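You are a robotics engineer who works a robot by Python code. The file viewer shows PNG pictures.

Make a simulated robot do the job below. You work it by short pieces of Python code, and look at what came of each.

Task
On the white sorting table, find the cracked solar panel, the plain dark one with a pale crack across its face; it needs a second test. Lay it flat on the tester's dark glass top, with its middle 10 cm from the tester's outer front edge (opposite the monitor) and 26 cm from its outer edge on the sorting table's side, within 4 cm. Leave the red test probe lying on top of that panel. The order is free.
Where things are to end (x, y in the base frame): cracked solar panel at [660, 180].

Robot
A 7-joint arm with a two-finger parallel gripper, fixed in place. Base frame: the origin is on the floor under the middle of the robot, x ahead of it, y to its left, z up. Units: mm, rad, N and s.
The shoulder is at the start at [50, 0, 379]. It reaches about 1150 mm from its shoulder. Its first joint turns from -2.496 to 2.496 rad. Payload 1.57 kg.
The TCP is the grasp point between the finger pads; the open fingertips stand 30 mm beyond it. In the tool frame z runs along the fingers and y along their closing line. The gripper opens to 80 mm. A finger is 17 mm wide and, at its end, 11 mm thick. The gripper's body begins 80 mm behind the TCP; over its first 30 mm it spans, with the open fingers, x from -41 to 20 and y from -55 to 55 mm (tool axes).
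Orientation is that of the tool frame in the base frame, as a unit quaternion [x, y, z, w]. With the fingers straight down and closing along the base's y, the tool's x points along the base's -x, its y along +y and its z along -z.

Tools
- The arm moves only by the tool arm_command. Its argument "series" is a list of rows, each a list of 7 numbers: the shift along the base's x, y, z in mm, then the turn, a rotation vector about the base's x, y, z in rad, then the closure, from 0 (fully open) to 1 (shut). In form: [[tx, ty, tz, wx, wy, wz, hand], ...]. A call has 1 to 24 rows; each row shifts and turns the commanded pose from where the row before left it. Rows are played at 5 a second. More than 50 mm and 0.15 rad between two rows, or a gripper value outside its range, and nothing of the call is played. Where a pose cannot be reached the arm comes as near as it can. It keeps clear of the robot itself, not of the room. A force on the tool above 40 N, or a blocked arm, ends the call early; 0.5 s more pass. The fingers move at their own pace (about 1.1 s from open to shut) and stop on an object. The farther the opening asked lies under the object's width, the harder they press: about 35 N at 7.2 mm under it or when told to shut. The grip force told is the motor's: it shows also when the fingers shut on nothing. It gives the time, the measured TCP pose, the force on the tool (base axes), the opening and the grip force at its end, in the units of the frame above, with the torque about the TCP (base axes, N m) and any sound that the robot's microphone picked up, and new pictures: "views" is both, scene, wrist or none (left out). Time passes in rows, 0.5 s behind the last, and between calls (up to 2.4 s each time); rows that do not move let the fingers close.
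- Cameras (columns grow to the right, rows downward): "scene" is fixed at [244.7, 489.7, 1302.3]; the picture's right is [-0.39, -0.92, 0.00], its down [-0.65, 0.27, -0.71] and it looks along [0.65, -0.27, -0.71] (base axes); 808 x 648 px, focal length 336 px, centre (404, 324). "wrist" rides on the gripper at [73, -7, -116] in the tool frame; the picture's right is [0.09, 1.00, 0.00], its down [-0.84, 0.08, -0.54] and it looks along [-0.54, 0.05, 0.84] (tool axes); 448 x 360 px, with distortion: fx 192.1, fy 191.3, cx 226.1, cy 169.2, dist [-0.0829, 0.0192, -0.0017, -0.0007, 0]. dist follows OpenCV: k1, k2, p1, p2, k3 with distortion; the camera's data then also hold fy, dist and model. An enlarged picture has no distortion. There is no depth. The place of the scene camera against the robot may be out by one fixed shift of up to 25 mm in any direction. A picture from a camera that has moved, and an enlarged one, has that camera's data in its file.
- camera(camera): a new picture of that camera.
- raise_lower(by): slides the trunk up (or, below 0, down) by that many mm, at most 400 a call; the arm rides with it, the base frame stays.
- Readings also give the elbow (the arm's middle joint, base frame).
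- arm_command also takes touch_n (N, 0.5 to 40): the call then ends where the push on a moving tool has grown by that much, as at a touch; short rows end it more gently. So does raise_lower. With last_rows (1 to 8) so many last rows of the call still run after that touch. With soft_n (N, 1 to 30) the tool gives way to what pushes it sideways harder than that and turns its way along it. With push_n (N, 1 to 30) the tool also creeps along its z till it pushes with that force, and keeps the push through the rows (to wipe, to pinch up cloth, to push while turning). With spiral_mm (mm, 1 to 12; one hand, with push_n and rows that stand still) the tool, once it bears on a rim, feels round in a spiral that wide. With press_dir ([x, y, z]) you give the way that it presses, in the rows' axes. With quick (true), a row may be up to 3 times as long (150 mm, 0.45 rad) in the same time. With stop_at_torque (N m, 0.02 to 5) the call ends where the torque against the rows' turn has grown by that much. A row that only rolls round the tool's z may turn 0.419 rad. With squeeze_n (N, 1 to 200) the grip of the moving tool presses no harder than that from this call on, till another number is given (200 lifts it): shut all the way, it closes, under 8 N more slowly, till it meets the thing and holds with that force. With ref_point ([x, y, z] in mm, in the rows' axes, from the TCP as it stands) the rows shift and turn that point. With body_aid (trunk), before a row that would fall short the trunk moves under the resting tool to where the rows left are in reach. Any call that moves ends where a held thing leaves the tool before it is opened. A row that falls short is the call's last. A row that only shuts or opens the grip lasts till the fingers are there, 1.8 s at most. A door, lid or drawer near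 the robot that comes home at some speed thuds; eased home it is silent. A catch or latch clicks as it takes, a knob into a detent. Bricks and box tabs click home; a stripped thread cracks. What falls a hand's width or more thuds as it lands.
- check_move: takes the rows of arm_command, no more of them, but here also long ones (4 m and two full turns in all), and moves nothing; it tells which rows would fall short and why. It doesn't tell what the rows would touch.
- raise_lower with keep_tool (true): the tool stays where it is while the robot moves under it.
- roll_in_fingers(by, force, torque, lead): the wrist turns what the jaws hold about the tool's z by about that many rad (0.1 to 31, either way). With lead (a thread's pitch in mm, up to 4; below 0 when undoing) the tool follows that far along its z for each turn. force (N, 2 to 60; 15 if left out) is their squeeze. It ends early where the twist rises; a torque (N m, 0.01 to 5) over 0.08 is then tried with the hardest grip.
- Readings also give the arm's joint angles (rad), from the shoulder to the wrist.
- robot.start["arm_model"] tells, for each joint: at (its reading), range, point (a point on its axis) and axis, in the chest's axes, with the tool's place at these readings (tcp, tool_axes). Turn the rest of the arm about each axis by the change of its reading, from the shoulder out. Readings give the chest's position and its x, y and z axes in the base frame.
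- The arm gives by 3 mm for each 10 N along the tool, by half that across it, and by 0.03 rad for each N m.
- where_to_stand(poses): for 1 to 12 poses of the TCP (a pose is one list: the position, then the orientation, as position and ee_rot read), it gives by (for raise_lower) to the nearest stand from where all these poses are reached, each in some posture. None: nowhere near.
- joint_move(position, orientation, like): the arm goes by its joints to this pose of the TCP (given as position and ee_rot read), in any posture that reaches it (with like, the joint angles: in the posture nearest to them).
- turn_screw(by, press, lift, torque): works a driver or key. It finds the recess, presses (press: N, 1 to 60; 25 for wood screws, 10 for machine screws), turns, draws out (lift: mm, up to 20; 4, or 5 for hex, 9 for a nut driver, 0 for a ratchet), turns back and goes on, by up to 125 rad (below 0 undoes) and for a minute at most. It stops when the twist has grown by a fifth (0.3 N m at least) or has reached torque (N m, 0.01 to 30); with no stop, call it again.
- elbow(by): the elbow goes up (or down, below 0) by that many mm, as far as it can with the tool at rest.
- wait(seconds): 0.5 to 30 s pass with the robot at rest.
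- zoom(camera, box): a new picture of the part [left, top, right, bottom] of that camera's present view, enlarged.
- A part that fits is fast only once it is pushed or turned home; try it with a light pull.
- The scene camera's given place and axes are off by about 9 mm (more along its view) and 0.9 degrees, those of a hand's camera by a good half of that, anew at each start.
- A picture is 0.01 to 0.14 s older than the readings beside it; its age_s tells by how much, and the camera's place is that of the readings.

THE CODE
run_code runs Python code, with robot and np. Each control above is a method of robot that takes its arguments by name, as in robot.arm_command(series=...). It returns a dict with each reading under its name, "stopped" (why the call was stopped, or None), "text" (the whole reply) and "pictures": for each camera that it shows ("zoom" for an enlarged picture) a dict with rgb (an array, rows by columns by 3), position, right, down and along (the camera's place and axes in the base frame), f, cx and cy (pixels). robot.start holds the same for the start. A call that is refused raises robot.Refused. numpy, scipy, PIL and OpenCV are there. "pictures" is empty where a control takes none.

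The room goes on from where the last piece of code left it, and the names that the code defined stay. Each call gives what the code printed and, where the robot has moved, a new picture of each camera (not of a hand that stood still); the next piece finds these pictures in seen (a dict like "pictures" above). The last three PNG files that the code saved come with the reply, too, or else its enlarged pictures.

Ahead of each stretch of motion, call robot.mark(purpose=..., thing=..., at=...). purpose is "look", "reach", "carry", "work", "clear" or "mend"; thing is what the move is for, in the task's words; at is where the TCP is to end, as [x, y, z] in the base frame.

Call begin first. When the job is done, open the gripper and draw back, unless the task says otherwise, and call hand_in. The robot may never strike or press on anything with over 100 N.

Request:
begin()

```text
The code runs in /workdir/runs/start0.
t: 0.0
position: [397.7, 5.0, 736.8]
ee_rot: [0.0, 1.0, -0.001, 0.0]
force: [-0.3, 0.3, -0.8]
ft_torque: [-0.01, -0.02, 0.0]
gripper_width: 80.3
finger_force: 0.0
joint angles: [0.099, -0.016, -0.056, 0.328, 0.119, 0.625, -0.07]
elbow: [155.5, 23.0, 994.2]
trunk travel left (down, up): [-99.0, 111.0]
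chest position: [0.5, 0.7, 464.2]
chest axes: [[1.0, 0.0, -0.0005], [0.0, 1.0, -0.0011], [0.0005, 0.0011, 1.0]]
at 0 s; pictures: scene, wrist
```

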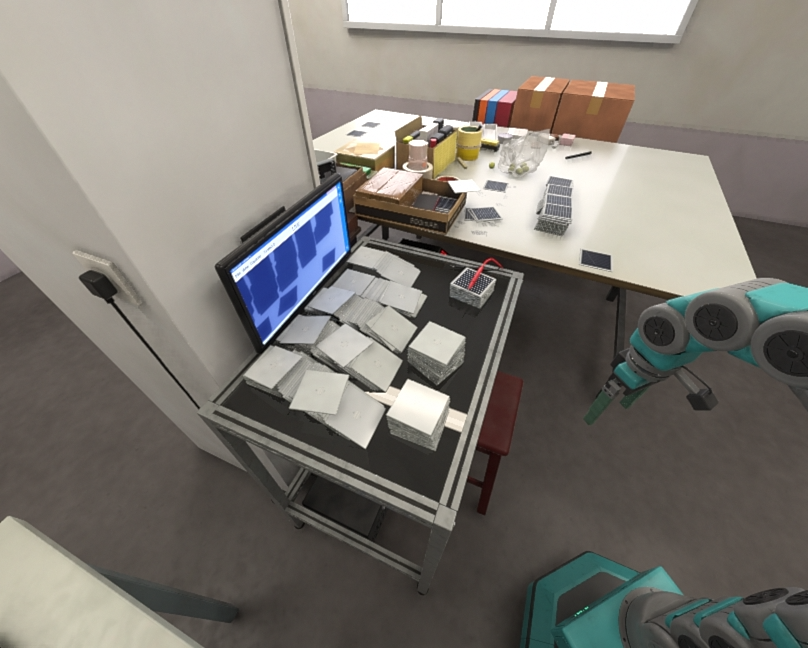

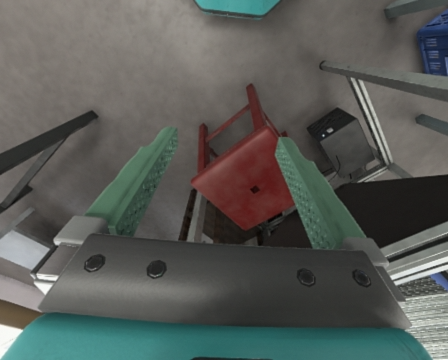

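```python
print(robot.start.keys())
print(robot.start['arm_model'])
for k,v in robot.start['pictures'].items():
    print(k,{a:b for a,b in v.items() if a!='rgb'})
z1=robot.zoom(camera='scene',box=[560,230,640,294])
z2=robot.zoom(camera='scene',box=[430,240,540,328])
z3=robot.zoom(camera='scene',box=[440,150,620,294])
```

```text
dict_keys(['stopped', 'text', 't', 'position', 'ee_rot', 'force', 'ft_torque', 'gripper_width', 'finger_force', 'joint angles', 'elbow', 'trunk travel left (down, up)', 'chest position', 'chest axes', 'pictures', 'arm_model'])
{'at': [0.09913, -0.01606, -0.05655, 0.32777, 0.11833, 0.62553, -0.06912], 'range': [[-2.46091, 2.46091], [-0.41888, 0.64577], [-0.62832, 0.62832], [-0.29671, 0.64577], [-2.86234, 2.86234], [-0.68068, 0.68068], [-3.00197, 3.00197]], 'point': [[49.8, -0.4, -84.7], [46.3, -0.3, 144.2], [39.7, 4.3, 287.8], [157.1, 19.2, 529.3], [225.6, 14.4, 551.0], [396.0, 2.8, 489.2], [396.0, 2.8, 429.2]], 'axis': [[0.0005, 0.0011, -1.0], [0.2971, 2.9852, 0.0033], [1.9878, -0.198, 0.097], [0.4155, 3.9533, -0.4462], [0.9511, -0.0659, 0.3018], [0.2064, 2.9929, 0.0029], [0.0009, 0.0009, -1.0]], 'slides': [False, False, False, False, False, False, False], 'tcp': [396.1, 3.0, 274.2], 'tool_axes': [[-1.0, -0.0003, -0.0009], [-0.0003, 1.0, 0.0009], [0.0009, 0.0009, -1.0]]}
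scene {'position': array([ 244.7,  489.7, 1302.3]), 'right': array([-0.3853, -0.9228,  0.    ]), 'down': array([-0.6516,  0.2721, -0.7081]), 'along': array([ 0.6534, -0.2728, -0.7061]), 'f': 335.5, 'cx': 404.0, 'cy': 324.0, 'age_s': 0.039}
wrist {'position': array([324.9,  -2.8, 852.6]), 'right': array([-0.0932,  0.9956, -0.0012]), 'down': array([0.8372, 0.0791, 0.5412]), 'along': array([ 0.5388,  0.0495, -0.841 ]), 'f': 192.1, 'cx': 226.1, 'cy': 169.2, 'fy': 191.3, 'dist': array([-0.0829,  0.0192, -0.0017, -0.0007,  0.    ]), 'model': 'radial', 'age_s': 0.025}
at 0 s; pictures: 002_zoom.png, 003_zoom.png, 004_zoom.png
```

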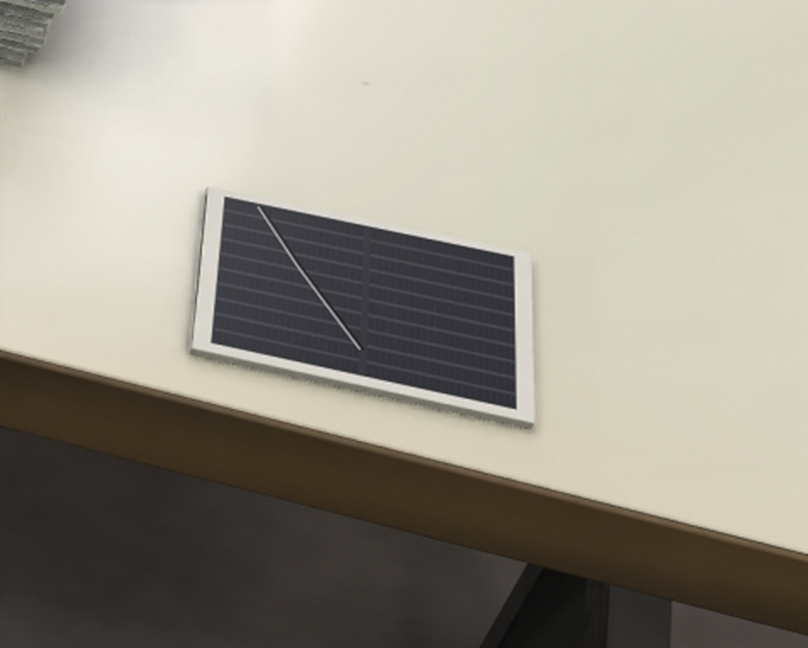

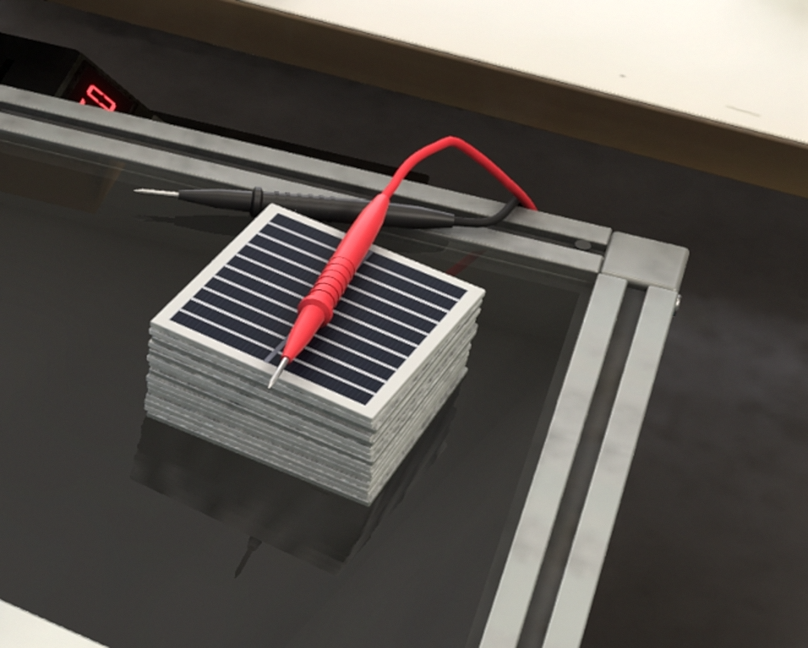

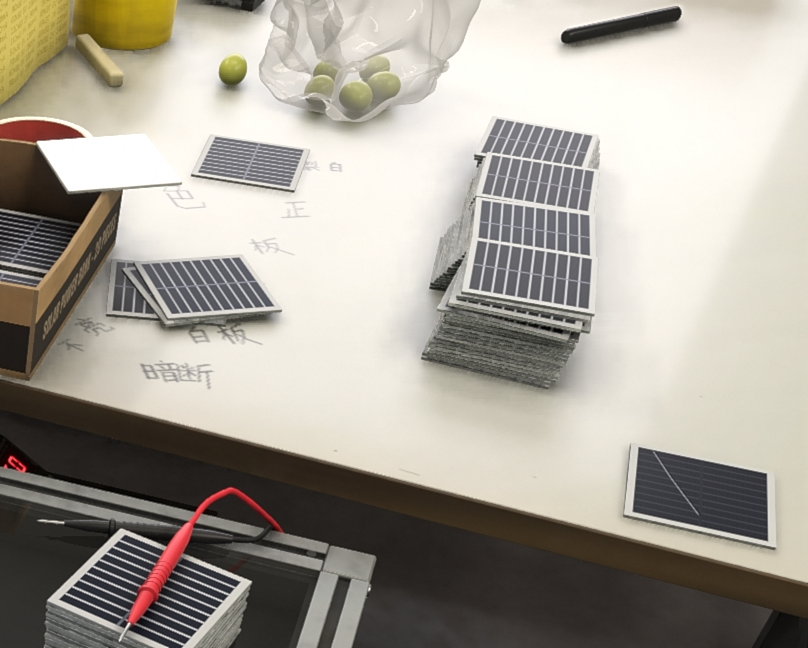

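```python
import cv2
from PIL import Image
from scipy.spatial.transform import Rotation as R
def pic(r,k=None):
    p=r['pictures']
    return p[k] if k else list(p.values())[0]
def ray(p,u,v):
    fy=p.get('fy',p['f'])
    if 'dist' in p and p['dist'] is not None:
        K=np.array([[p['f'],0,p['cx']],[0,fy,p['cy']],[0,0,1.]])
        x,y=cv2.undistortPoints(np.array([[[u,v]]],float),K,np.array(p['dist'],float))[0,0]
    else:
        x=(u-p['cx'])/p['f']; y=(v-p['cy'])/fy
    d=np.array(p['along'])+x*np.array(p['right'])+y*np.array(p['down'])
    return np.array(p['position'],float),d/np.linalg.norm(d)
def onz(p,u,v,z):
    o,d=ray(p,u,v); return o+d*(z-o[2])/d[2]
def proj(p,P):
    q=np.array(P,float)-p['position']
    x=q@p['right']/(q@p['along']); y=q@p['down']/(q@p['along'])
    if 'dist' in p and p['dist'] is not None:
        k1,k2,p1,p2,k3=p['dist']; r2=x*x+y*y; s=1+k1*r2+k2*r2*r2+k3*r2**3
        x,y=x*s+2*p1*x*y+p2*(r2+2*x*x), y*s+p1*(r2+2*y*y)+2*p2*x*y
    return np.array([p['cx']+p['f']*x,p['cy']+p.get('fy',p['f'])*y])
np.set_printoptions(precision=1,suppress=True)
S=robot.start['pictures']['scene']
Z1,Z2,Z3=pic(z1),pic(z2),pic(z3)
print({a:b for a,b in Z1.items() if a!='rgb'})
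for z in (600,650,700,750,800):
    print(z,'tester',[onz(S,*q,z) for q in [(524,273),(455,513),(197,411),(361,236)]])
    c=[onz(Z1,*q,z) for q in [(207,187),(532,252),(534,422),(192,348)]]
    print('  panel',c,[round(np.linalg.norm(c[i]-c[(i+1)%4]),1) for i in range(4)])
z4=robot.zoom(camera='scene',box=[380,440,580,600])
z5=robot.zoom(camera='scene',box=[370,250,570,410])
z6=robot.zoom(camera='scene',box=[560,300,730,436])
```

```text
{'position': array([ 244.7,  489.7, 1302.3]), 'right': array([-0.4, -0.9,  0. ]), 'down': array([-0.7,  0.3, -0.7]), 'along': array([ 0.7, -0.3, -0.7]), 'f': 3388.9, 'cx': -1575.6, 'cy': 950.2, 'age_s': 0.039}
600 tester [array([ 966. , -266.3,  600. ]), array([389.5, 324.6, 600. ]), array([814.7, 779.5, 600. ]), array([1423.9,  184.8,  600. ])]
  panel [array([1012.3, -563.2,  600. ]), array([ 931.7, -642. ,  600. ]), array([ 852. , -559.1,  600. ]), array([ 932.4, -481.5,  600. ])] [np.float64(112.8), np.float64(115.1), np.float64(111.8), np.float64(114.2)]
650 tester [array([ 914.6, -212.5,  650. ]), array([379.1, 336.3, 650. ]), array([774.2, 758.9, 650. ]), array([1339.9,  206.5,  650. ])]
  panel [array([ 957.7, -488.2,  650. ]), array([ 882.8, -561.5,  650. ]), array([ 808.7, -484.4,  650. ]), array([ 883.5, -412.4,  650. ])] [np.float64(104.7), np.float64(106.9), np.float64(103.8), np.float64(106.1)]
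700 tester [array([ 863.3, -158.7,  700. ]), array([368.8, 348.1, 700. ]), array([733.6, 738.2, 700. ]), array([1256. ,  228.2,  700. ])]
  panel [array([ 903. , -413.2,  700. ]), array([ 833.9, -480.9,  700. ]), array([ 765.5, -409.8,  700. ]), array([ 834.5, -343.2,  700. ])] [np.float64(96.7), np.float64(98.7), np.float64(95.9), np.float64(98.0)]
750 tester [array([ 811.9, -104.8,  750. ]), array([358.5, 359.9, 750. ]), array([693. , 717.6, 750. ]), array([1172. ,  249.9,  750. ])]
  panel [array([ 848.4, -338.3,  750. ]), array([ 785. , -400.3,  750. ]), array([ 722.3, -335.1,  750. ]), array([ 785.5, -274.1,  750. ])] [np.float64(88.7), np.float64(90.5), np.float64(87.9), np.float64(89.8)]
800 tester [array([760.6, -51. , 800. ]), array([348.2, 371.6, 800. ]), array([652.4, 697. , 800. ]), array([1088.1,  271.6,  800. ])]
  panel [array([ 793.7, -263.3,  800. ]), array([ 736.1, -319.7,  800. ]), array([ 679. , -260.4,  800. ]), array([ 736.6, -204.9,  800. ])] [np.float64(80.7), np.float64(82.3), np.float64(79.9), np.float64(81.7)]
at 0 s; pictures: 005_zoom.png, 006_zoom.png, 007_zoom.png
```

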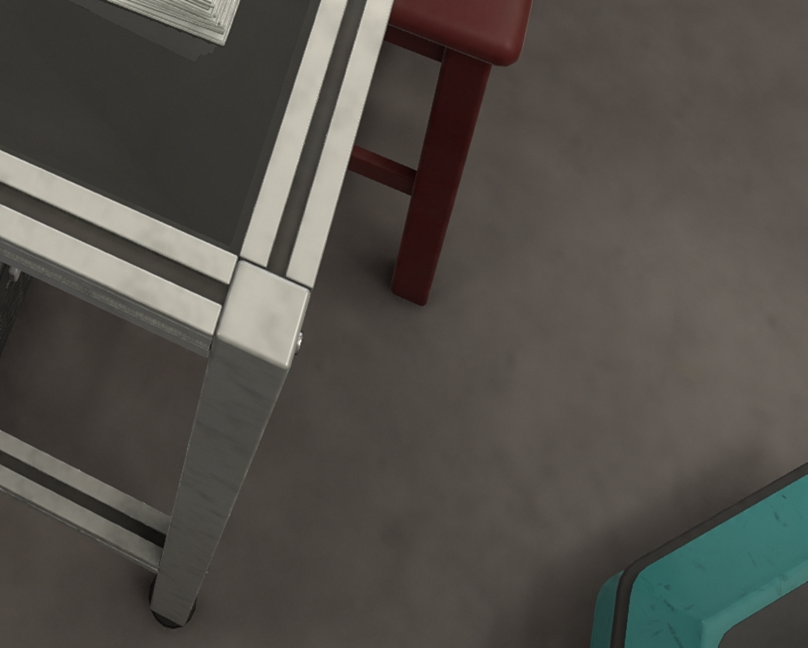

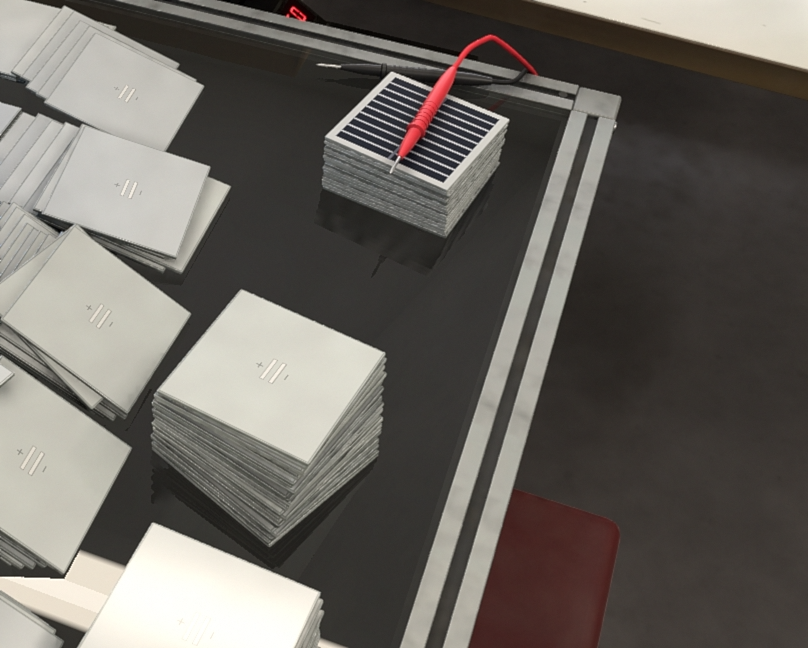

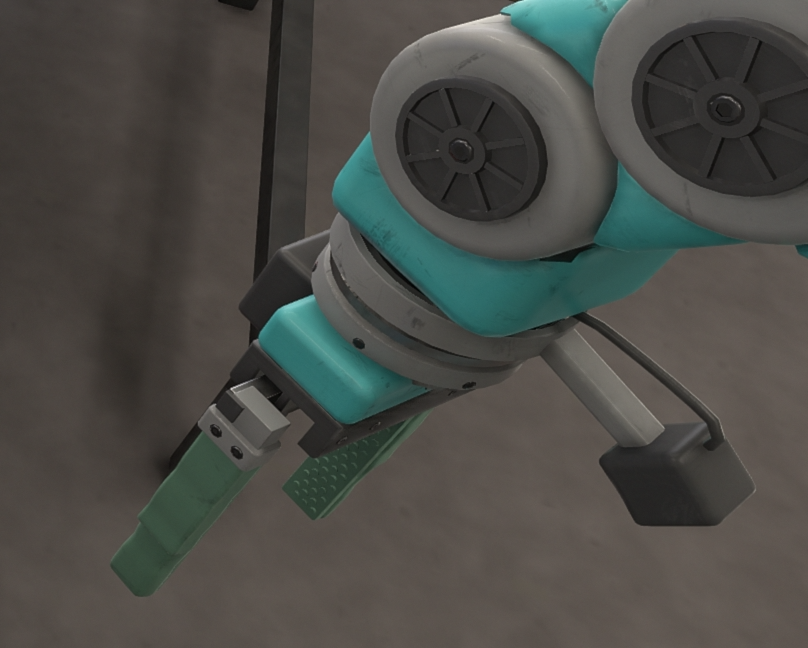

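```python
Z4,Z5,Z6=pic(z4),pic(z5),pic(z6)
for sy in (1,-1):
    for sx in (1,-1):
        for t in (0,11):
            P=[397.7+8.5*sx,5+sy*(40.15+t),706.8]
            print(P,proj(Z6,P))
for z in (760,780,800):
    c=[onz(Z5,*q,z+8) for q in [(77,226),(191,314),(126,413),(2,319)]]
    print(z,[round(np.linalg.norm(c[i]-c[(i+1)%4]),1) for i in range(4)])
    c=[onz(Z2,*q,z) for q in [(146,413),(369,504),(467,371)]]
    print(z,c,[round(np.linalg.norm(c[i]-c[(i+1)]),1) for i in range(2)])
print(onz(Z4,290,367,780),onz(Z4,185,627,20),onz(Z4,185,627,0))
w1=robot.zoom(camera='wrist',box=[328,200,448,330])
w2=robot.zoom(camera='wrist',box=[0,180,130,360])
z7=robot.zoom(camera='scene',box=[560,230,780,406])
```

```text
[406.2, 45.15, 706.8] [115.9 596.5]
[406.2, 56.15, 706.8] [ 94.8 606.2]
[389.2, 45.15, 706.8] [147.3 632.7]
[389.2, 56.15, 706.8] [126.  642.7]
[406.2, -35.15, 706.8] [264.5 528.7]
[406.2, -46.15, 706.8] [284.1 519.7]
[389.2, -35.15, 706.8] [297.3 562.5]
[389.2, -46.15, 706.8] [317.1 553.3]
760 [np.float64(97.8), np.float64(79.8), np.float64(96.4), np.float64(86.0)]
760 [array([793.4, 136.5, 760. ]), array([724.6,  91. , 760. ]), array([770.4,  23.2, 760. ])] [np.float64(82.4), np.float64(81.9)]
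780 [np.float64(94.1), np.float64(76.8), np.float64(92.7), np.float64(82.7)]
780 [array([773.1, 149.5, 780. ]), array([706.9, 105.7, 780. ]), array([751. ,  40.4, 780. ])] [np.float64(79.4), np.float64(78.8)]
800 [np.float64(90.5), np.float64(73.8), np.float64(89.1), np.float64(79.5)]
800 [array([752.9, 162.5, 800. ]), array([689.2, 120.4, 800. ]), array([731.7,  57.6, 800. ])] [np.float64(76.3), np.float64(75.8)]
[334.9 381.5 780. ] [347.2 376.4  20. ] [348.8 374.6   0. ]
at 0 s; pictures: 008_zoom.png, 009_zoom.png, 010_zoom.png
```

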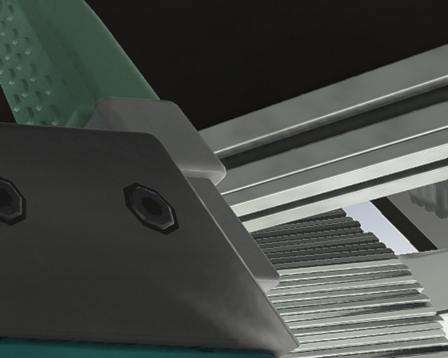

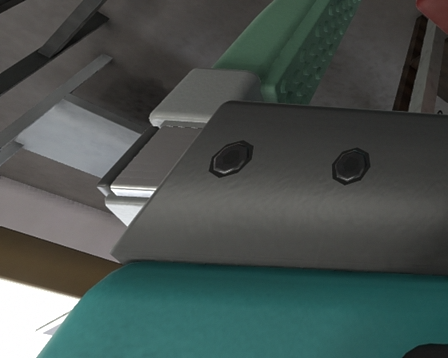

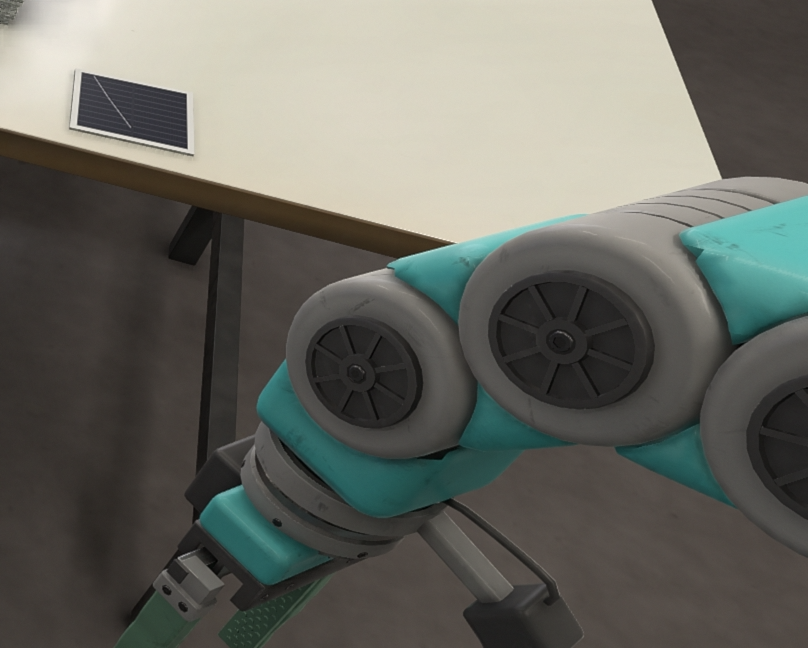

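```python
W1,W2,Z7=pic(w1),pic(w2),pic(z7)
W0=robot.start['pictures']['wrist']
def plane(p,a,b):
    o,d1=ray(p,*a);_,d2=ray(p,*b);n=np.cross(d1,d2);n/=np.linalg.norm(n);return n,n@o
def hit(p,u,v,pl):
    o,d=ray(p,u,v);n,c=pl;return o+d*(c-n@o)/(n@d)
def shifted(p,s):
    q=dict(p);q['position']=np.array(p['position'])+s;return q
sh=-7*S['right']+18*S['down']
print(sh)
for s in (0*sh,sh):
    pl=plane(W2,(0,274),(79,297))
    print('table',hit(shifted(Z1,s),0,349,pl),hit(shifted(Z1,s),808,553,pl))
    pl=plane(shifted(Z1,s),(0,349),(808,553))
    print('table',hit(W2,0,274,pl),hit(W2,79,297,pl))
    pl=plane(shifted(Z5,s),(615,122),(471,647))
    for a,b in [((200,131),(448,48)),((220,155),(448,78)),((225,178),(448,104)),((222,194),(448,122)),((228,212),(448,145)),((247,232),(448,172))]:
        print('tester',hit(W1,*a,pl),hit(W1,*b,pl))
w3=robot.zoom(camera='wrist',box=[388,240,448,310])
w4=robot.zoom(camera='wrist',box=[0,300,60,360])
w5=robot.zoom(camera='wrist',box=[160,0,400,193])
```

```text
[ -9.   11.4 -12.7]
table [ 791.  -205.   764.7] [ 645.7 -343.9  757.7]
table [ 670.4 -320.3  758.9] [ 708.7 -283.7  760.7]
tester [506.6 202.5 721.3] [442.7 267.2 723. ]
tester [506.6 203.  733. ] [449.3 260.9 732.7]
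tester [509.7 200.2 741.7] [454.7 255.8 740.7]
tester [513.1 196.9 746.8] [458.3 252.3 746. ]
tester [514.9 195.4 753.3] [462.8 248.1 752.6]
tester [514.1 196.5 761.2] [467.8 243.3 760.1]
table [ 757.9 -163.   775.6] [ 619.  -295.8  768.9]
table [ 631.1 -284.2  769.5] [ 665.1 -251.7  771.2]
tester [507.9 203.9 720.4] [443.6 269.  722.1]
tester [507.8 204.4 732.2] [450.2 262.7 731.9]
tester [510.9 201.6 740.9] [455.6 257.5 739.9]
tester [514.4 198.3 746.1] [459.2 254.1 745.3]
tester [516.2 196.7 752.6] [463.7 249.8 751.9]
tester [515.4 197.9 760.6] [468.8 245.  759.4]
at 0 s; pictures: 011_zoom.png, 012_zoom.png, 013_zoom.png
```

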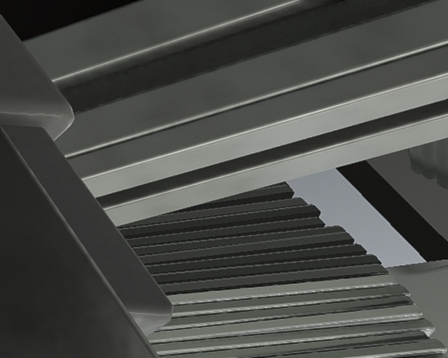

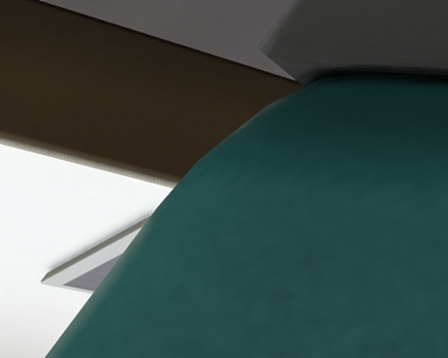

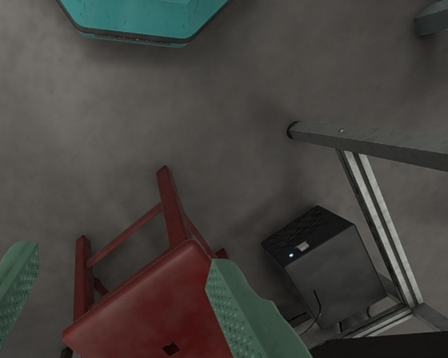

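```python
W3,W4,W5=pic(w3),pic(w4),pic(w5)
z8=robot.zoom(camera='scene',box=[575,375,645,431])
w6=robot.zoom(camera='wrist',box=[130,105,205,165])
w7=robot.zoom(camera='wrist',box=[255,115,330,175])
Z8,W6,W7=pic(z8),pic(w6),pic(w7)
for sy in (1,-1):
    for sx in (1,-1):
        for t in (0,11):
            P=[397.7+8.5*sx,5+sy*(40.15+t),706.8]
            print(P,proj(Z8,P),proj(W7 if sy>0 else W6,P))
```

```text
[406.2, 45.15, 706.8] [108.5 581.7] [ 97.  276.2]
[406.2, 56.15, 706.8] [ 57.2 605.2] [167.3 282. ]
[389.2, 45.15, 706.8] [184.7 669.6] [123.  175.4]
[389.2, 56.15, 706.8] [132.9 693.9] [197.3 181.9]
[406.2, -35.15, 706.8] [469.2 417. ] [303.3 292. ]
[406.2, -46.15, 706.8] [516.8 395.3] [228.5 285.8]
[389.2, -35.15, 706.8] [549.  499.2] [298.9 185.3]
[389.2, -46.15, 706.8] [597.  476.7] [219.7 178.4]
at 0 s; pictures: 014_zoom.png, 015_zoom.png, 016_zoom.png
```

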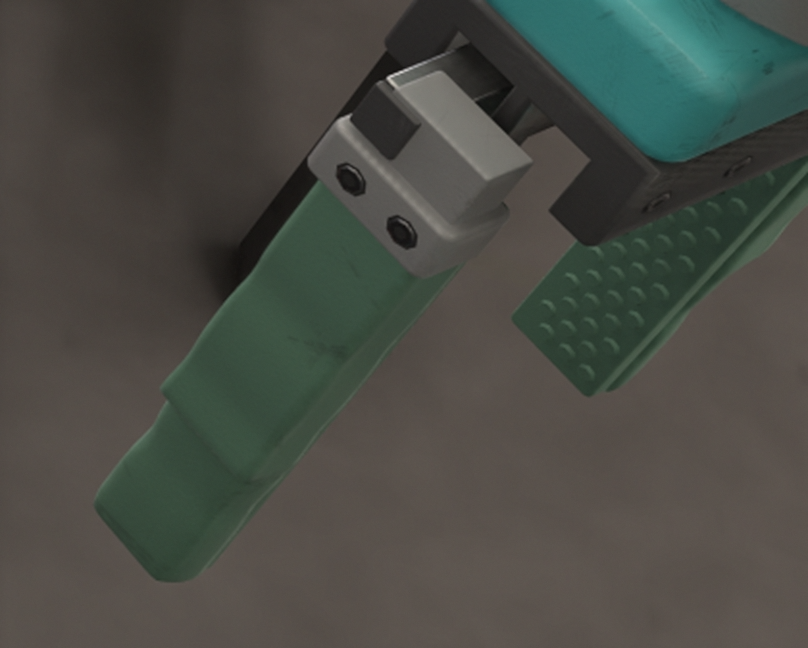

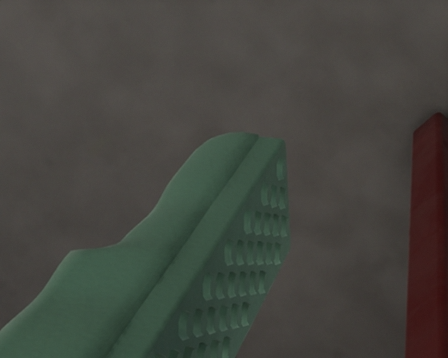

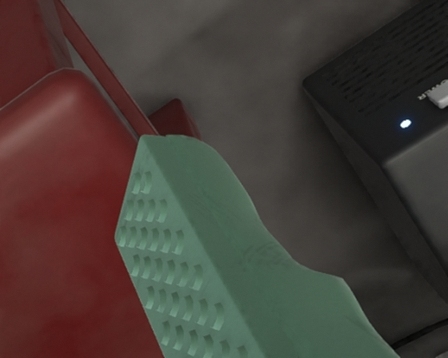

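```python
from scipy.optimize import least_squares
def corr(p,x):
    A=np.array([p['right'],p['down'],p['along']],float).T
    q=dict(p);q['position']=np.array(p['position'],float)+A@x[:3]
    B=A@R.from_rotvec(x[3:6]*1e-3).as_matrix()
    q['right'],q['down'],q['along']=B.T
    return q
def angres(p,uv,P):
    o,d=ray(p,*uv);e=np.array(P)-o;e/=np.linalg.norm(e);return np.cross(d,e)*1e3
def lineres(p,uv,P,dr):
    o,d=ray(p,*uv);n=np.cross(np.array(P)-o,dr);n/=np.linalg.norm(n);return n@d*1e3
def res(x):
    s,w=x[:6],x[6:12];r=[]
    cs=lambda p:corr(p,s);cw=lambda p:corr(p,w)
    r+=list(s[:3]/[12,12,15])+list(s[3:]/10)+list(w[:3]/[3.5,3.5,6])+list(w[3:]/6)
    g=x[12];r.append((g-40.6)/0.6)
    T=lambda sx,sy:np.array([397.7+8.5*sx,5+sy*g,706.8])
    for p,uv,P in [(cs(Z8),(512,319),T(1,-1)),(cs(Z8),(590,397),T(-1,-1))]: r+=list(angres(p,uv,P)/2)
    for p,uv,P in [(cw(W6),(289,250),T(1,-1)),(cw(W6),(286,139),T(-1,-1)),(cw(W7),(115,238),T(1,1)),(cw(W7),(141,135),T(-1,1))]: r+=list(angres(p,uv,P)/4)
    A=x[13:16];ya=x[16]*1e-3;U=np.array([np.cos(ya),np.sin(ya),0]);V=np.array([np.sin(ya),-np.cos(ya),0])
    for p,uv in [(cs(Z2),(676,291)),(cs(Z2),(582,647)),(cs(Z4),(313,287)),(cs(Z4),(393,0)),(cw(W3),(82,179)),(cw(W3),(448,72))]: r.append(lineres(p,uv,A,V)/1)
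    for p,uv in [(cs(Z2),(611,228)),(cs(Z2),(0,85))]: r.append(lineres(p,uv,A,U)/1)
    t=np.array([660,180,0])-A;r+=[(t@U-100)/5,(-t@V-260)/5]
    C=x[17:20];yb=x[20]*1e-3;L=x[21];U2=np.array([np.cos(yb),np.sin(yb),0]);V2=np.array([np.sin(yb),-np.cos(yb),0])
    for uv,(a,b) in zip([(207,187),(532,252),(534,422),(192,348)],[(1,1),(-1,1),(-1,-1),(1,-1)]): r+=list(angres(cs(Z1),uv,C+L/2*(a*U2+b*V2))/0.7)
    r+=list(angres(cw(W4),(41,283),C+L/2*(-U2-V2))/1)
    e=x[22];yc=x[23]*1e-3;U3=np.array([np.cos(yc),np.sin(yc),0]);E=C-e*V2-[0,0,3]
    for p,uv in [(cs(Z1),(0,349)),(cs(Z1),(808,553)),(cs(Z3),(30,380)),(cs(Z7),(455,243)),(cw(W4),(0,143)),(cw(W4),(172,187))]: r.append(lineres(p,uv,E,U3)/1)
    F=np.array([x[24],x[25],8]);r+=list(angres(cs(Z4),(173,604),F)/3)+list(angres(cw(W5),(295,130),F)/5)
    F=np.array([x[26],x[27],0]);r+=list(angres(cs(Z4),(410,300),F)/3)+list(angres(cw(W5),(170,172),F)/12)
    return np.array(r)
x0=np.r_[np.zeros(12),40.6,790,-80,746,770,770,-310,765,770,86,62,770,360,390,400,150]
sol=least_squares(res,x0);x=sol.x
sd=np.sqrt(np.diag(np.linalg.inv(sol.jac.T@sol.jac)))
print(x,sd,sol.fun,sep='\n')
xs0=x.copy()
```

```text
[   1.4   15.1   10.4   -6.2   -0.1    5.8   -1.2    6.9    5.8    9.1
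    5.2   -1.3   40.9  776.   -75.5  752.5  771.9  725.2 -257.1  779.5
  785.8   79.2   68.   675.7  346.   388.9  459.   115.1]
[ 5.   5.2  6.4  5.2  5.6  6.   0.8  0.8  2.   4.4  4.4  4.2  0.5  4.1
  2.5  1.9  6.8  5.7  4.3  2.6 10.6  1.2  1.6 10.   4.4  5.   5.   5.5]
[ 0.1  1.3  0.7 -0.6 -0.   0.6 -0.3  2.   1.   1.5  0.9 -0.2  0.5 -0.6
 -1.3  1.  -0.6 -0.9  0.7  0.4 -0.1  0.2  0.1  0.5 -0.1 -0.2 -0.3 -0.2
 -0.   0.5  0.2 -1.1  1.   0.1 -0.3  0.9 -0.8 -0.6  0.9 -1.   0.8 -0.8
 -0.6 -0.  -1.1 -1.5  1.4 -2.8 -1.6 -0.1 -1.9 -0.5 -1.1  8.1 10.4  0.8
  1.7  4.   1.3  4.7 -5.8 -6.6  0.5  1.8 -0.1 -0.6 -1.9 -0.9  0.5  0.3
 -0.  -1.2 -0.7 -0.3]
at 0 s; pictures: none, as the robot has not moved
```

```python
def res(x):
    s,w=x[:6],x[6:12];r=[]
    cs=lambda p:corr(p,s);cw=lambda p:corr(p,w)
    r+=list(s[:3]/[12,12,15])+list(s[3:]/10)+list(w[:3]/[3.5,3.5,6])+list(w[3:]/6)
    g=x[12];r.append((g-40.6)/0.6)
    T=lambda sx,sy:np.array([397.7+8.5*sx,5+sy*g,706.8])
    for p,uv,P in [(cs(Z8),(512,319),T(1,-1)),(cs(Z8),(590,397),T(-1,-1))]: r+=list(angres(p,uv,P)/2)
    for p,uv,P in [(cw(W6),(289,250),T(1,-1)),(cw(W6),(286,139),T(-1,-1)),(cw(W7),(115,238),T(1,1)),(cw(W7),(141,135),T(-1,1))]: r+=list(angres(p,uv,P)/4)
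    A=x[13:16];ya=x[16]*1e-3;U=np.array([np.cos(ya),np.sin(ya),0]);V=np.array([np.sin(ya),-np.cos(ya),0])
    for p,uv in [(cs(Z2),(676,291)),(cs(Z2),(582,647)),(cs(Z4),(313,287)),(cs(Z4),(393,0)),(cw(W3),(82,179)),(cw(W3),(448,72))]: r.append(lineres(p,uv,A,V)/1)
    for p,uv in [(cs(Z2),(611,228)),(cs(Z2),(0,85))]: r.append(lineres(p,uv,A,U)/1)
    t=np.array([660,180,0])-A;r+=[(t@U-100)/5,(-t@V-260)/5]
    C=x[17:20];yb=x[20]*1e-3;L=x[21];U2=np.array([np.cos(yb),np.sin(yb),0]);V2=np.array([np.sin(yb),-np.cos(yb),0])
    for uv,(a,b) in zip([(207,187),(532,252),(534,422),(192,348)],[(1,1),(-1,1),(-1,-1),(1,-1)]): r+=list(angres(cs(Z1),uv,C+L/2*(a*U2+b*V2))/0.7)
    r+=list(angres(cw(W4),(41,283),C+L/2*(-U2+V2))/1)
    e=x[22];yc=x[23]*1e-3;U3=np.array([np.cos(yc),np.sin(yc),0]);E=C-e*V2-[0,0,3]
    for p,uv in [(cs(Z1),(0,349)),(cs(Z1),(808,553)),(cs(Z3),(30,380)),(cs(Z7),(455,243)),(cw(W4),(0,143)),(cw(W4),(172,187))]: r.append(lineres(p,uv,E,U3)/1)
    F=np.array([x[24],x[25],8]);r+=list(angres(cs(Z4),(173,604),F)/3)+list(angres(cw(W5),(295,130),F)/5)
    F=np.array([x[26],x[27],0]);r+=list(angres(cs(Z4),(410,300),F)/3)+list(angres(cw(W5),(170,172),F)/12)
    return np.array(r)
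sol=least_squares(res,x0);x=sol.x
sd=np.sqrt(np.diag(np.linalg.inv(sol.jac.T@sol.jac)))
print(x,sd,sol.fun,sep='\n')
xs0=x.copy()
cs=lambda p:corr(p,xs0[:6]);cw=lambda p:corr(p,xs0[6:12])
zt=x[15]
print('probe stack',[onz(cs(Z2),*q,zt) for q in [(146,413),(369,504),(467,371)]])
print('white stack',[onz(cs(Z5),*q,zt) for q in [(152,447),(270,547),(379,455)]])
print('loose',[onz(cs(Z5),*q,zt+8) for q in [(191,314),(230,186),(181,273)]])
print(proj(cs(Z5),[660,180,zt]))
```

```text
[   3.1   12.4   10.4  -12.    -4.9   -2.2    0.6    4.5    5.    -5.
   -5.5   -1.1   41.   776.9  -70.6  752.6  781.4  725.  -247.5  781.6
  779.5   79.    57.7  704.1  347.6  385.7  457.6  114. ]
[ 5.   5.1  6.4  5.2  5.5  5.9  0.8  0.8  2.   4.2  4.2  4.1  0.5  4.1
  2.4  1.9  6.6  5.8  4.5  2.7 10.1  1.2  1.5  9.9  4.3  4.9  5.   5.4]
[ 0.3  1.   0.7 -1.2 -0.5 -0.2  0.2  1.3  0.8 -0.8 -0.9 -0.2  0.7 -0.
 -0.1  0.1  0.1  0.2 -0.2  0.4 -0.3  0.3 -0.1 -0.1 -0.  -0.2 -0.3 -0.2
 -0.   0.3  0.1 -1.   1.1 -0.  -0.4 -0.2  0.2 -0.4  0.4 -1.3  0.  -0.1
  0.1 -0.2  0.3  0.1  0.2 -0.   0.  -0.   0.2  0.1  0.1 -0.6 -0.7 -0.1
 -1.2  0.   0.5  0.2  0.2  0.5 -0.  -0.1  0.   0.   0.1  0.1  0.3 -0.1
  0.1 -0.8  0.4 -0.1]
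probe stack [array([770.5, 150.9, 752.6]), array([704.4, 106.2, 752.6]), array([748.4,  41.3, 752.6])]
white stack [array([628. , 321.8, 752.6]), array([552.5, 293.8, 752.6]), array([580.5, 219.9, 752.6])]
loose [array([697.5, 269.9, 760.6]), array([784.5, 206.1, 760.6]), array([728.4, 262.3, 760.6])]
[370.8 324.6]
at 0 s; pictures: none, as the robot has not moved
```

```python
Zv=np.array([0,0,1.])
def UV(y): return np.array([np.cos(y),np.sin(y),0]),np.array([np.sin(y),-np.cos(y),0])
def ori(xa,za):
    za=np.array(za,float);za/=np.linalg.norm(za);xa=np.array(xa,float);xa-=za*(xa@za);xa/=np.linalg.norm(xa)
    return R.from_matrix(np.array([xa,np.cross(za,xa),za]).T)
Up,Vp=UV(0.7795);Ut,Vt=UV(0.7814)
C=xs0[17:20].copy();G=np.array([660,180,752.6])
pit=lambda d,a:np.cos(np.radians(a))*d-np.sin(np.radians(a))*Zv
poses=[(C+Vp*55+Zv*70,ori(-Vp,-Zv)),(C+Vp*55+Zv*28,ori(-Vp,-Zv)),(C+Vp*4+Zv*28,ori(-Vp,-Zv)),(C+Zv*60,ori(-Vp,-Zv)),
 (C-Vp*135,ori(Up,Vp)),(C-Vp*93,ori(Up,Vp)),(np.array([580,-20,820.]),ori([0,1,0],[1,0,0])),
 (G-Ut*48+Zv*26,ori(-Vt,pit(Ut,16))),(G-Ut*35+Zv*45,ori(-Vt,pit(Ut,60))),(G+Zv*120,ori(-Vt,-Zv)),(np.array([760,95,830.]),ori(-Vt,-Zv))]
def chain(poses,p,r):
    rows=[]
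    for P,Q in poses:
        rows.append(list(P-p)+list((Q*r.inv()).as_rotvec())+[0.]);p,r=P,Q
    return [[float(a) for a in b] for b in rows]
st=robot.start
print(robot.check_move(series=chain(poses,np.array(st['position']),R.from_quat(st['ee_rot'])))['text'])
print(robot.where_to_stand(poses=[[float(a) for a in list(P)+list(Q.as_quat())] for P,Q in poses])['text'])
AM=st['arm_model']
def fk(q,chest=np.array(st['chest position'])):
    T=np.eye(4);pts=[]
    for i in range(7):
        p=np.array(AM['point'][i]);pts.append(T[:3,:3]@p+T[:3,3]+chest)
        Rm=R.from_rotvec(np.array(AM['axis'][i])*(q[i]-AM['at'][i])).as_matrix()
        M=np.eye(4);M[:3,:3]=Rm;M[:3,3]=p-Rm@p;T=T@M
    return T[:3,:3]@AM['tcp']+T[:3,3]+chest,R.from_matrix(T[:3,:3]@np.array(AM['tool_axes']).T),pts
sc=np.linalg.norm(AM['axis'],axis=1);lo,hi=np.array(AM['range']).T
def ik(P,Q,q0):
    f=lambda q:(lambda p,r,_:np.r_[p-P,300*(r*Q.inv()).as_rotvec(),3*(q-q0)*sc])(*fk(q))
    s=least_squares(f,np.clip(q0,lo+1e-4,hi-1e-4),bounds=(lo,hi));return s.x,np.linalg.norm(s.fun[:6])
q=np.array(AM['at']);p,r=np.array(st['position']),R.from_quat(st['ee_rot'])
for P,Q in poses:
    for t in np.linspace(0,1,11)[1:]:
        q,e=ik(p+(P-p)*t,R.from_rotvec((Q*r.inv()).as_rotvec()*t)*r,q)
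    p,r=P,Q;pts=fk(q)[2]
    print(np.degrees(q*sc),round(e,1),'elbow',pts[3],'wrist',pts[5])
print(np.degrees(lo*sc),np.degrees(hi*sc))
```

```text
would fall short: row 1, 2, 3, 4, 5, 6, 7, 10, 11 (row 1: joint 6 at its end (1 is at the shoulder); short by 373.0 mm and 0.611 rad; no clear posture reaches the last pose from here; with body_aid the robot looks for a place from which the rows are in reach)
by: None
[ 23.6  36.   -1.3   0.8   1.4 117.   23.6] 213.6 elbow [ 349.6 -121.1  842.2] wrist [ 552.2 -201.5  949.2]
[ 23.6  38.7  -1.3   0.4   1.4 117.   23.6] 195.5 elbow [ 359.6 -125.1  826.4] wrist [ 565.9 -207.1  924.6]
[ 22.1  34.9  -1.4   6.7   1.6 117.   25.2] 166.7 elbow [ 349. -111.  848.] wrist [ 561.4 -188.8  936.1]
[ 22.1  32.5  -1.4   7.4   1.7 117.   25.3] 179.1 elbow [ 339.5 -106.8  861.3] wrist [ 549.6 -183.1  956.1]
[-58.3  62.4  56.9 -68.  -49.3  68.7  79.6] 0.0 elbow [372.  151.  623.1] wrist [479.    1.4 781.6]
[-51.1  61.6  54.1 -60.5 -46.8  65.5  82.7] 0.0 elbow [388.3 120.2 631.9] wrist [508.5 -28.5 781.6]
[-95.3  -0.5  59.6 -68.  -43.   66.9  15.2] 81.6 elbow [238.5 138.8 873.4] wrist [426.1 -14.8 885.8]
[-97.3 -13.3  68.6 -53.2 -41.   93.9   0.6] 0.0 elbow [256.4  93.9 861.9] wrist [479.2   0.6 837.9]
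[ -9.8  29.8   5.4   8.   15.2 117.   61.4] 2.0 elbow [344.2  32.3 875.2] wrist [556.9  79.4 982.4]
[-14.1  23.1  -1.7  19.4   2.3 117.   61.7] 151.3 elbow [301.9  74.4 909.3] wrist [520.1 138.7 994.3]
[ -5.7  33.1  -1.5   7.7   1.7 117.   53. ] 172.2 elbow [358.2  40.6 858.5] wrist [581.   71.1 950. ]
[-141.  -72.  -72.  -68. -164. -117. -172.] [141. 111.  72. 148. 164. 117. 172.]
at 0 s; pictures: scene, wrist
```

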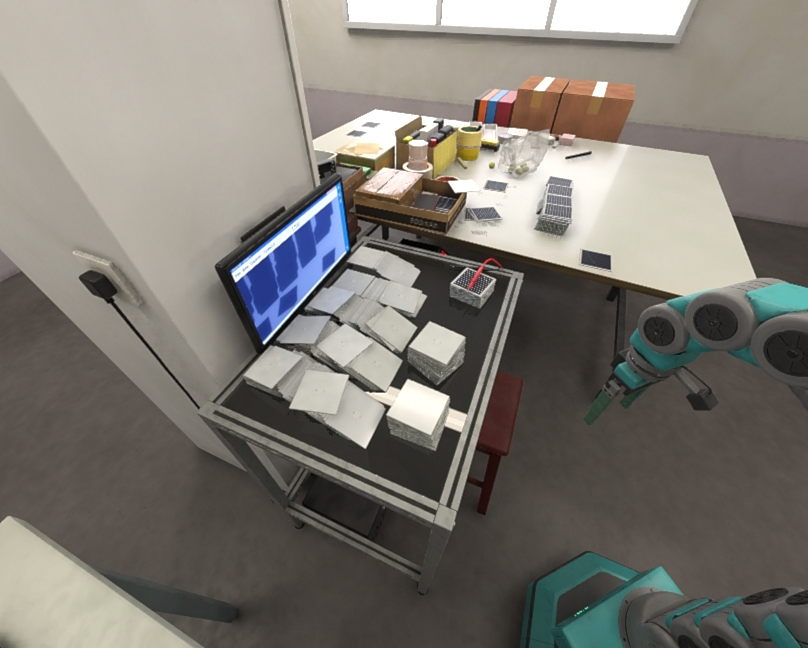

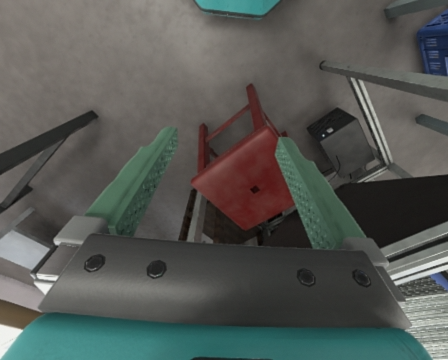

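```python
ch0=np.array(st['chest position'])
AX=np.array(AM['axis']);PT=np.array(AM['point']);AT=np.array(AM['at']);TA=np.array(AM['tool_axes']).T;TC=np.array(AM['tcp'])
def fk(q,dz=0):
    Rs=R.from_rotvec(AX*(np.array(q)-AT)[:,None]).as_matrix();Rm=np.eye(3);t=ch0+[0,0,dz];pts=[]
    for i in range(7):
        w=Rm@PT[i]+t;pts.append(w);Rm=Rm@Rs[i];t=w-Rm@PT[i]
    return Rm@TC+t,R.from_matrix(Rm@TA),pts
def ik(P,Q,q0,dz=0,w=1):
    f=lambda q:(lambda p,r,_:np.r_[p-P,300*(r*Q.inv()).as_rotvec(),w*(q-q0)*sc])(*fk(q,dz))
    s=least_squares(f,np.clip(q0,lo+1e-4,hi-1e-4),bounds=(lo,hi),max_nfev=60);return s.x,np.linalg.norm(s.fun[:6])
for name,tip,d in [('far edge',C+Vp*50,Vp),('centre',C,Vp),('probe',np.array([765,95,800.]),np.array([1,0.12,0])/1.007),('probeU',np.array([765,95,800.]),UV(0.55)[0]),('goal',G+Zv*5,UV(0.5)[0]),('goalU',G-Ut*45+Zv*5,Ut)]:
  for dz in (0,60,105):
    out=[]
    for a in (30,45,55,60,65,70,75,80,90):
        za=pit(d,a);Q=ori(np.cross(Zv,d),za);q,e=ik(tip-30*za,Q,np.r_[AT[:6],1.0],dz);out.append((a,int(e)))
    print(name,dz,out)
```

```text
far edge 0 [(30, 7), (45, 50), (55, 80), (60, 96), (65, 111), (70, 127), (75, 143), (80, 159), (90, 193)]
far edge 60 [(30, 0), (45, 27), (55, 57), (60, 72), (65, 88), (70, 104), (75, 120), (80, 136), (90, 169)]
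far edge 105 [(30, 0), (45, 13), (55, 42), (60, 57), (65, 73), (70, 88), (75, 104), (80, 120), (90, 153)]
centre 0 [(30, 0), (45, 19), (55, 50), (60, 65), (65, 81), (70, 97), (75, 113), (80, 130), (90, 165)]
centre 60 [(30, 0), (45, 0), (55, 26), (60, 41), (65, 56), (70, 72), (75, 88), (80, 105), (90, 139)]
centre 105 [(30, 0), (45, 0), (55, 10), (60, 25), (65, 40), (70, 55), (75, 71), (80, 88), (90, 122)]
probe 0 [(30, 0), (45, 13), (55, 48), (60, 65), (65, 82), (70, 100), (75, 118), (80, 137), (90, 175)]
probe 60 [(30, 0), (45, 0), (55, 22), (60, 39), (65, 57), (70, 74), (75, 92), (80, 110), (90, 148)]
probe 105 [(30, 0), (45, 0), (55, 5), (60, 22), (65, 39), (70, 57), (75, 75), (80, 93), (90, 130)]
probeU 0 [(30, 0), (45, 28), (55, 59), (60, 74), (65, 90), (70, 106), (75, 123), (80, 140), (90, 175)]
probeU 60 [(30, 0), (45, 3), (55, 33), (60, 49), (65, 64), (70, 80), (75, 97), (80, 114), (90, 148)]
probeU 105 [(30, 0), (45, 0), (55, 17), (60, 32), (65, 47), (70, 63), (75, 79), (80, 96), (90, 130)]
goal 0 [(30, 0), (45, 0), (55, 0), (60, 0), (65, 11), (70, 30), (75, 50), (80, 69), (90, 108)]
goal 60 [(30, 0), (45, 0), (55, 0), (60, 0), (65, 0), (70, 3), (75, 22), (80, 41), (90, 81)]
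goal 105 [(30, 0), (45, 0), (55, 0), (60, 0), (65, 0), (70, 0), (75, 3), (80, 23), (90, 62)]
goalU 0 [(30, 0), (45, 0), (55, 0), (60, 0), (65, 1), (70, 19), (75, 36), (80, 54), (90, 89)]
goalU 60 [(30, 0), (45, 0), (55, 0), (60, 0), (65, 0), (70, 0), (75, 7), (80, 25), (90, 60)]
goalU 105 [(30, 0), (45, 0), (55, 0), (60, 0), (65, 0), (70, 0), (75, 0), (80, 5), (90, 40)]
at 0 s; pictures: none, as the robot has not moved
```

```python
z9=robot.zoom(camera='scene',box=[452,252,512,300]);Z9=pic(z9)
z10=robot.zoom(camera='scene',box=[440,275,500,323]);Z10=pic(z10)
z11=robot.zoom(camera='scene',box=[572,242,622,282]);Z11=pic(z11)
```

```text
at 0 s; pictures: 020_zoom.png, 021_zoom.png, 022_zoom.png
```

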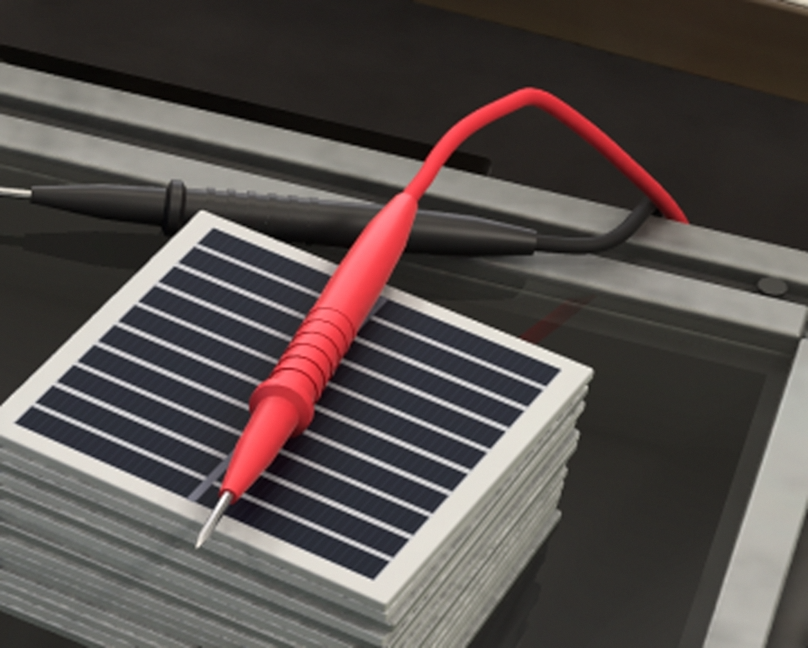

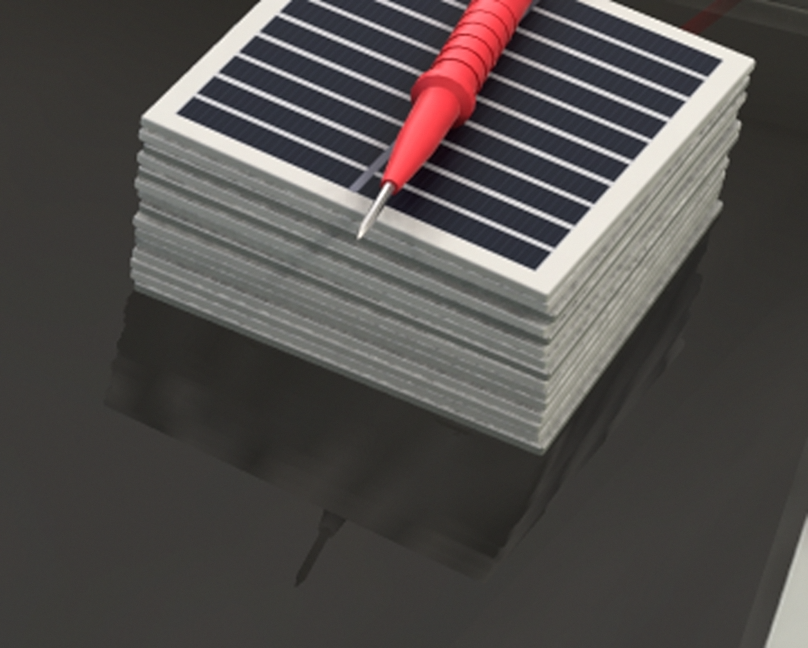

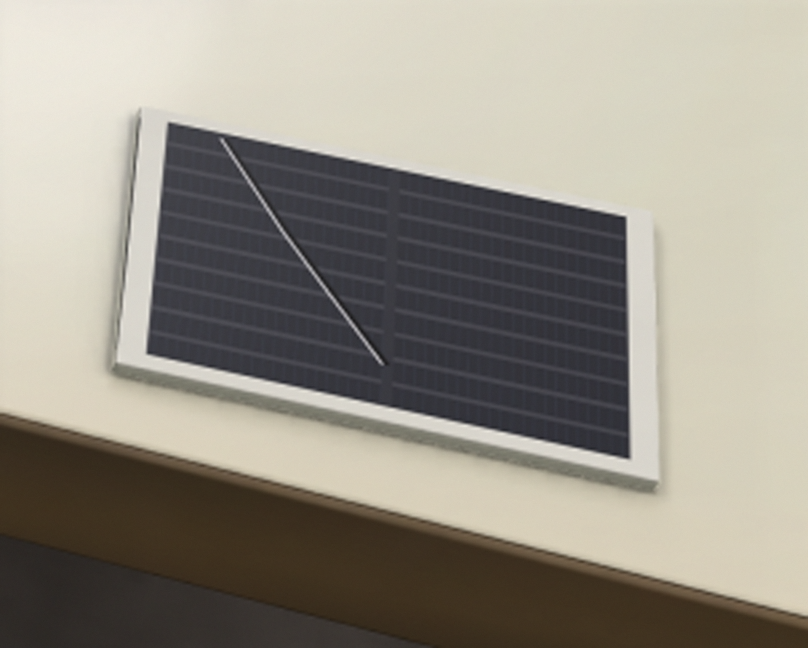

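```python
def tri(rays):
    A=np.zeros((3,3));b=np.zeros(3)
    for o,d in rays:
        M=np.eye(3)-np.outer(d,d);A+=M;b+=M@o
    P=np.linalg.solve(A,b);return P,[round(float(np.linalg.norm(np.cross(P-o,d))),1) for o,d in rays]
def mir(r,z):
    o,d=r;return np.array([o[0],o[1],2*z-o[2]]),d*[1,1,-1]
c10,c9,c11=cs(Z10),cs(Z9),cs(Z11)
print('tip',tri([ray(c10,359,239),mir(ray(c10,297,587),zt)]))
print('stack corner',tri([ray(c10,142,119),mir(ray(c10,104,402),zt)]))
for z in (797,):
    c=[onz(c10,142,119,z),onz(c10,548,295,z),onz(c10,754,61,z),onz(c9,203,211,z)];print(c,[round(np.linalg.norm(c[i]-c[(i+1)%4]),1) for i in range(4)])
pp=[onz(c9,*q,804) for q in [(197,548),(230,493),(282,408),(335,318),(367,272),(407,199),(453,135),(530,95)]]
for q in pp: print(q,round(np.linalg.norm(q-pp[0]),1))
print(np.degrees(np.arctan2(*(pp[5]-pp[0])[1::-1])))
d=(pp[3]-c9['position'])@c9['along'];print('dia',np.hypot(44,26)*d/c9['f'],np.hypot(62,28)*d/c9['f'])
c=[onz(c11,*q,781.6) for q in [(140,107),(653,211),(659,481),(114,363)]];print(c,[round(np.linalg.norm(c[i]-c[(i+1)%4]),1) for i in range(4)])
print('bottom',hit(c11,658,492,(Vp,Vp@c[2])))
Ue,Ve=UV(0.704);e=onz(c11,0,414,778.8);print(e,hit(c11,0,531,(Ve,Ve@e)))
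```

```text
tip (array([725.9, 136.4, 793.7]), [0.2, 0.2])
stack corner (array([776.3, 150. , 786.2]), [0.3, 0.3])
[array([764.6, 157.1, 797. ]), array([698.3, 117. , 797. ]), array([738. ,  51.2, 797. ]), array([804.7,  90.4, 797. ])] [np.float64(77.5), np.float64(76.9), np.float64(77.3), np.float64(77.8)]
[715.9 143.6 804. ] 0.0
[726.1 131.4 804. ] 15.9
[742.4 111.8 804. ] 41.4
[760.6  90.5 804. ] 69.3
[769.9  78.5 804. ] 84.5
[785.8  60.5 804. ] 108.5
[799.5  42.4 804. ] 131.2
[804.8  22.5 804. ] 150.2
-49.91789501013536
dia 8.882429346088532 11.823385515025848
[array([ 781. , -247.8,  781.6]), array([ 724.7, -303.4,  781.6]), array([ 668.7, -247. ,  781.6]), array([ 725.3, -191.4,  781.6])] [np.float64(79.2), np.float64(79.4), np.float64(79.4), np.float64(79.3)]
bottom [ 668.3 -247.4  779.7]
[ 724.2 -168.7  778.8] [ 718.9 -173.2  758.2]
at 0 s; pictures: none, as the robot has not moved
```

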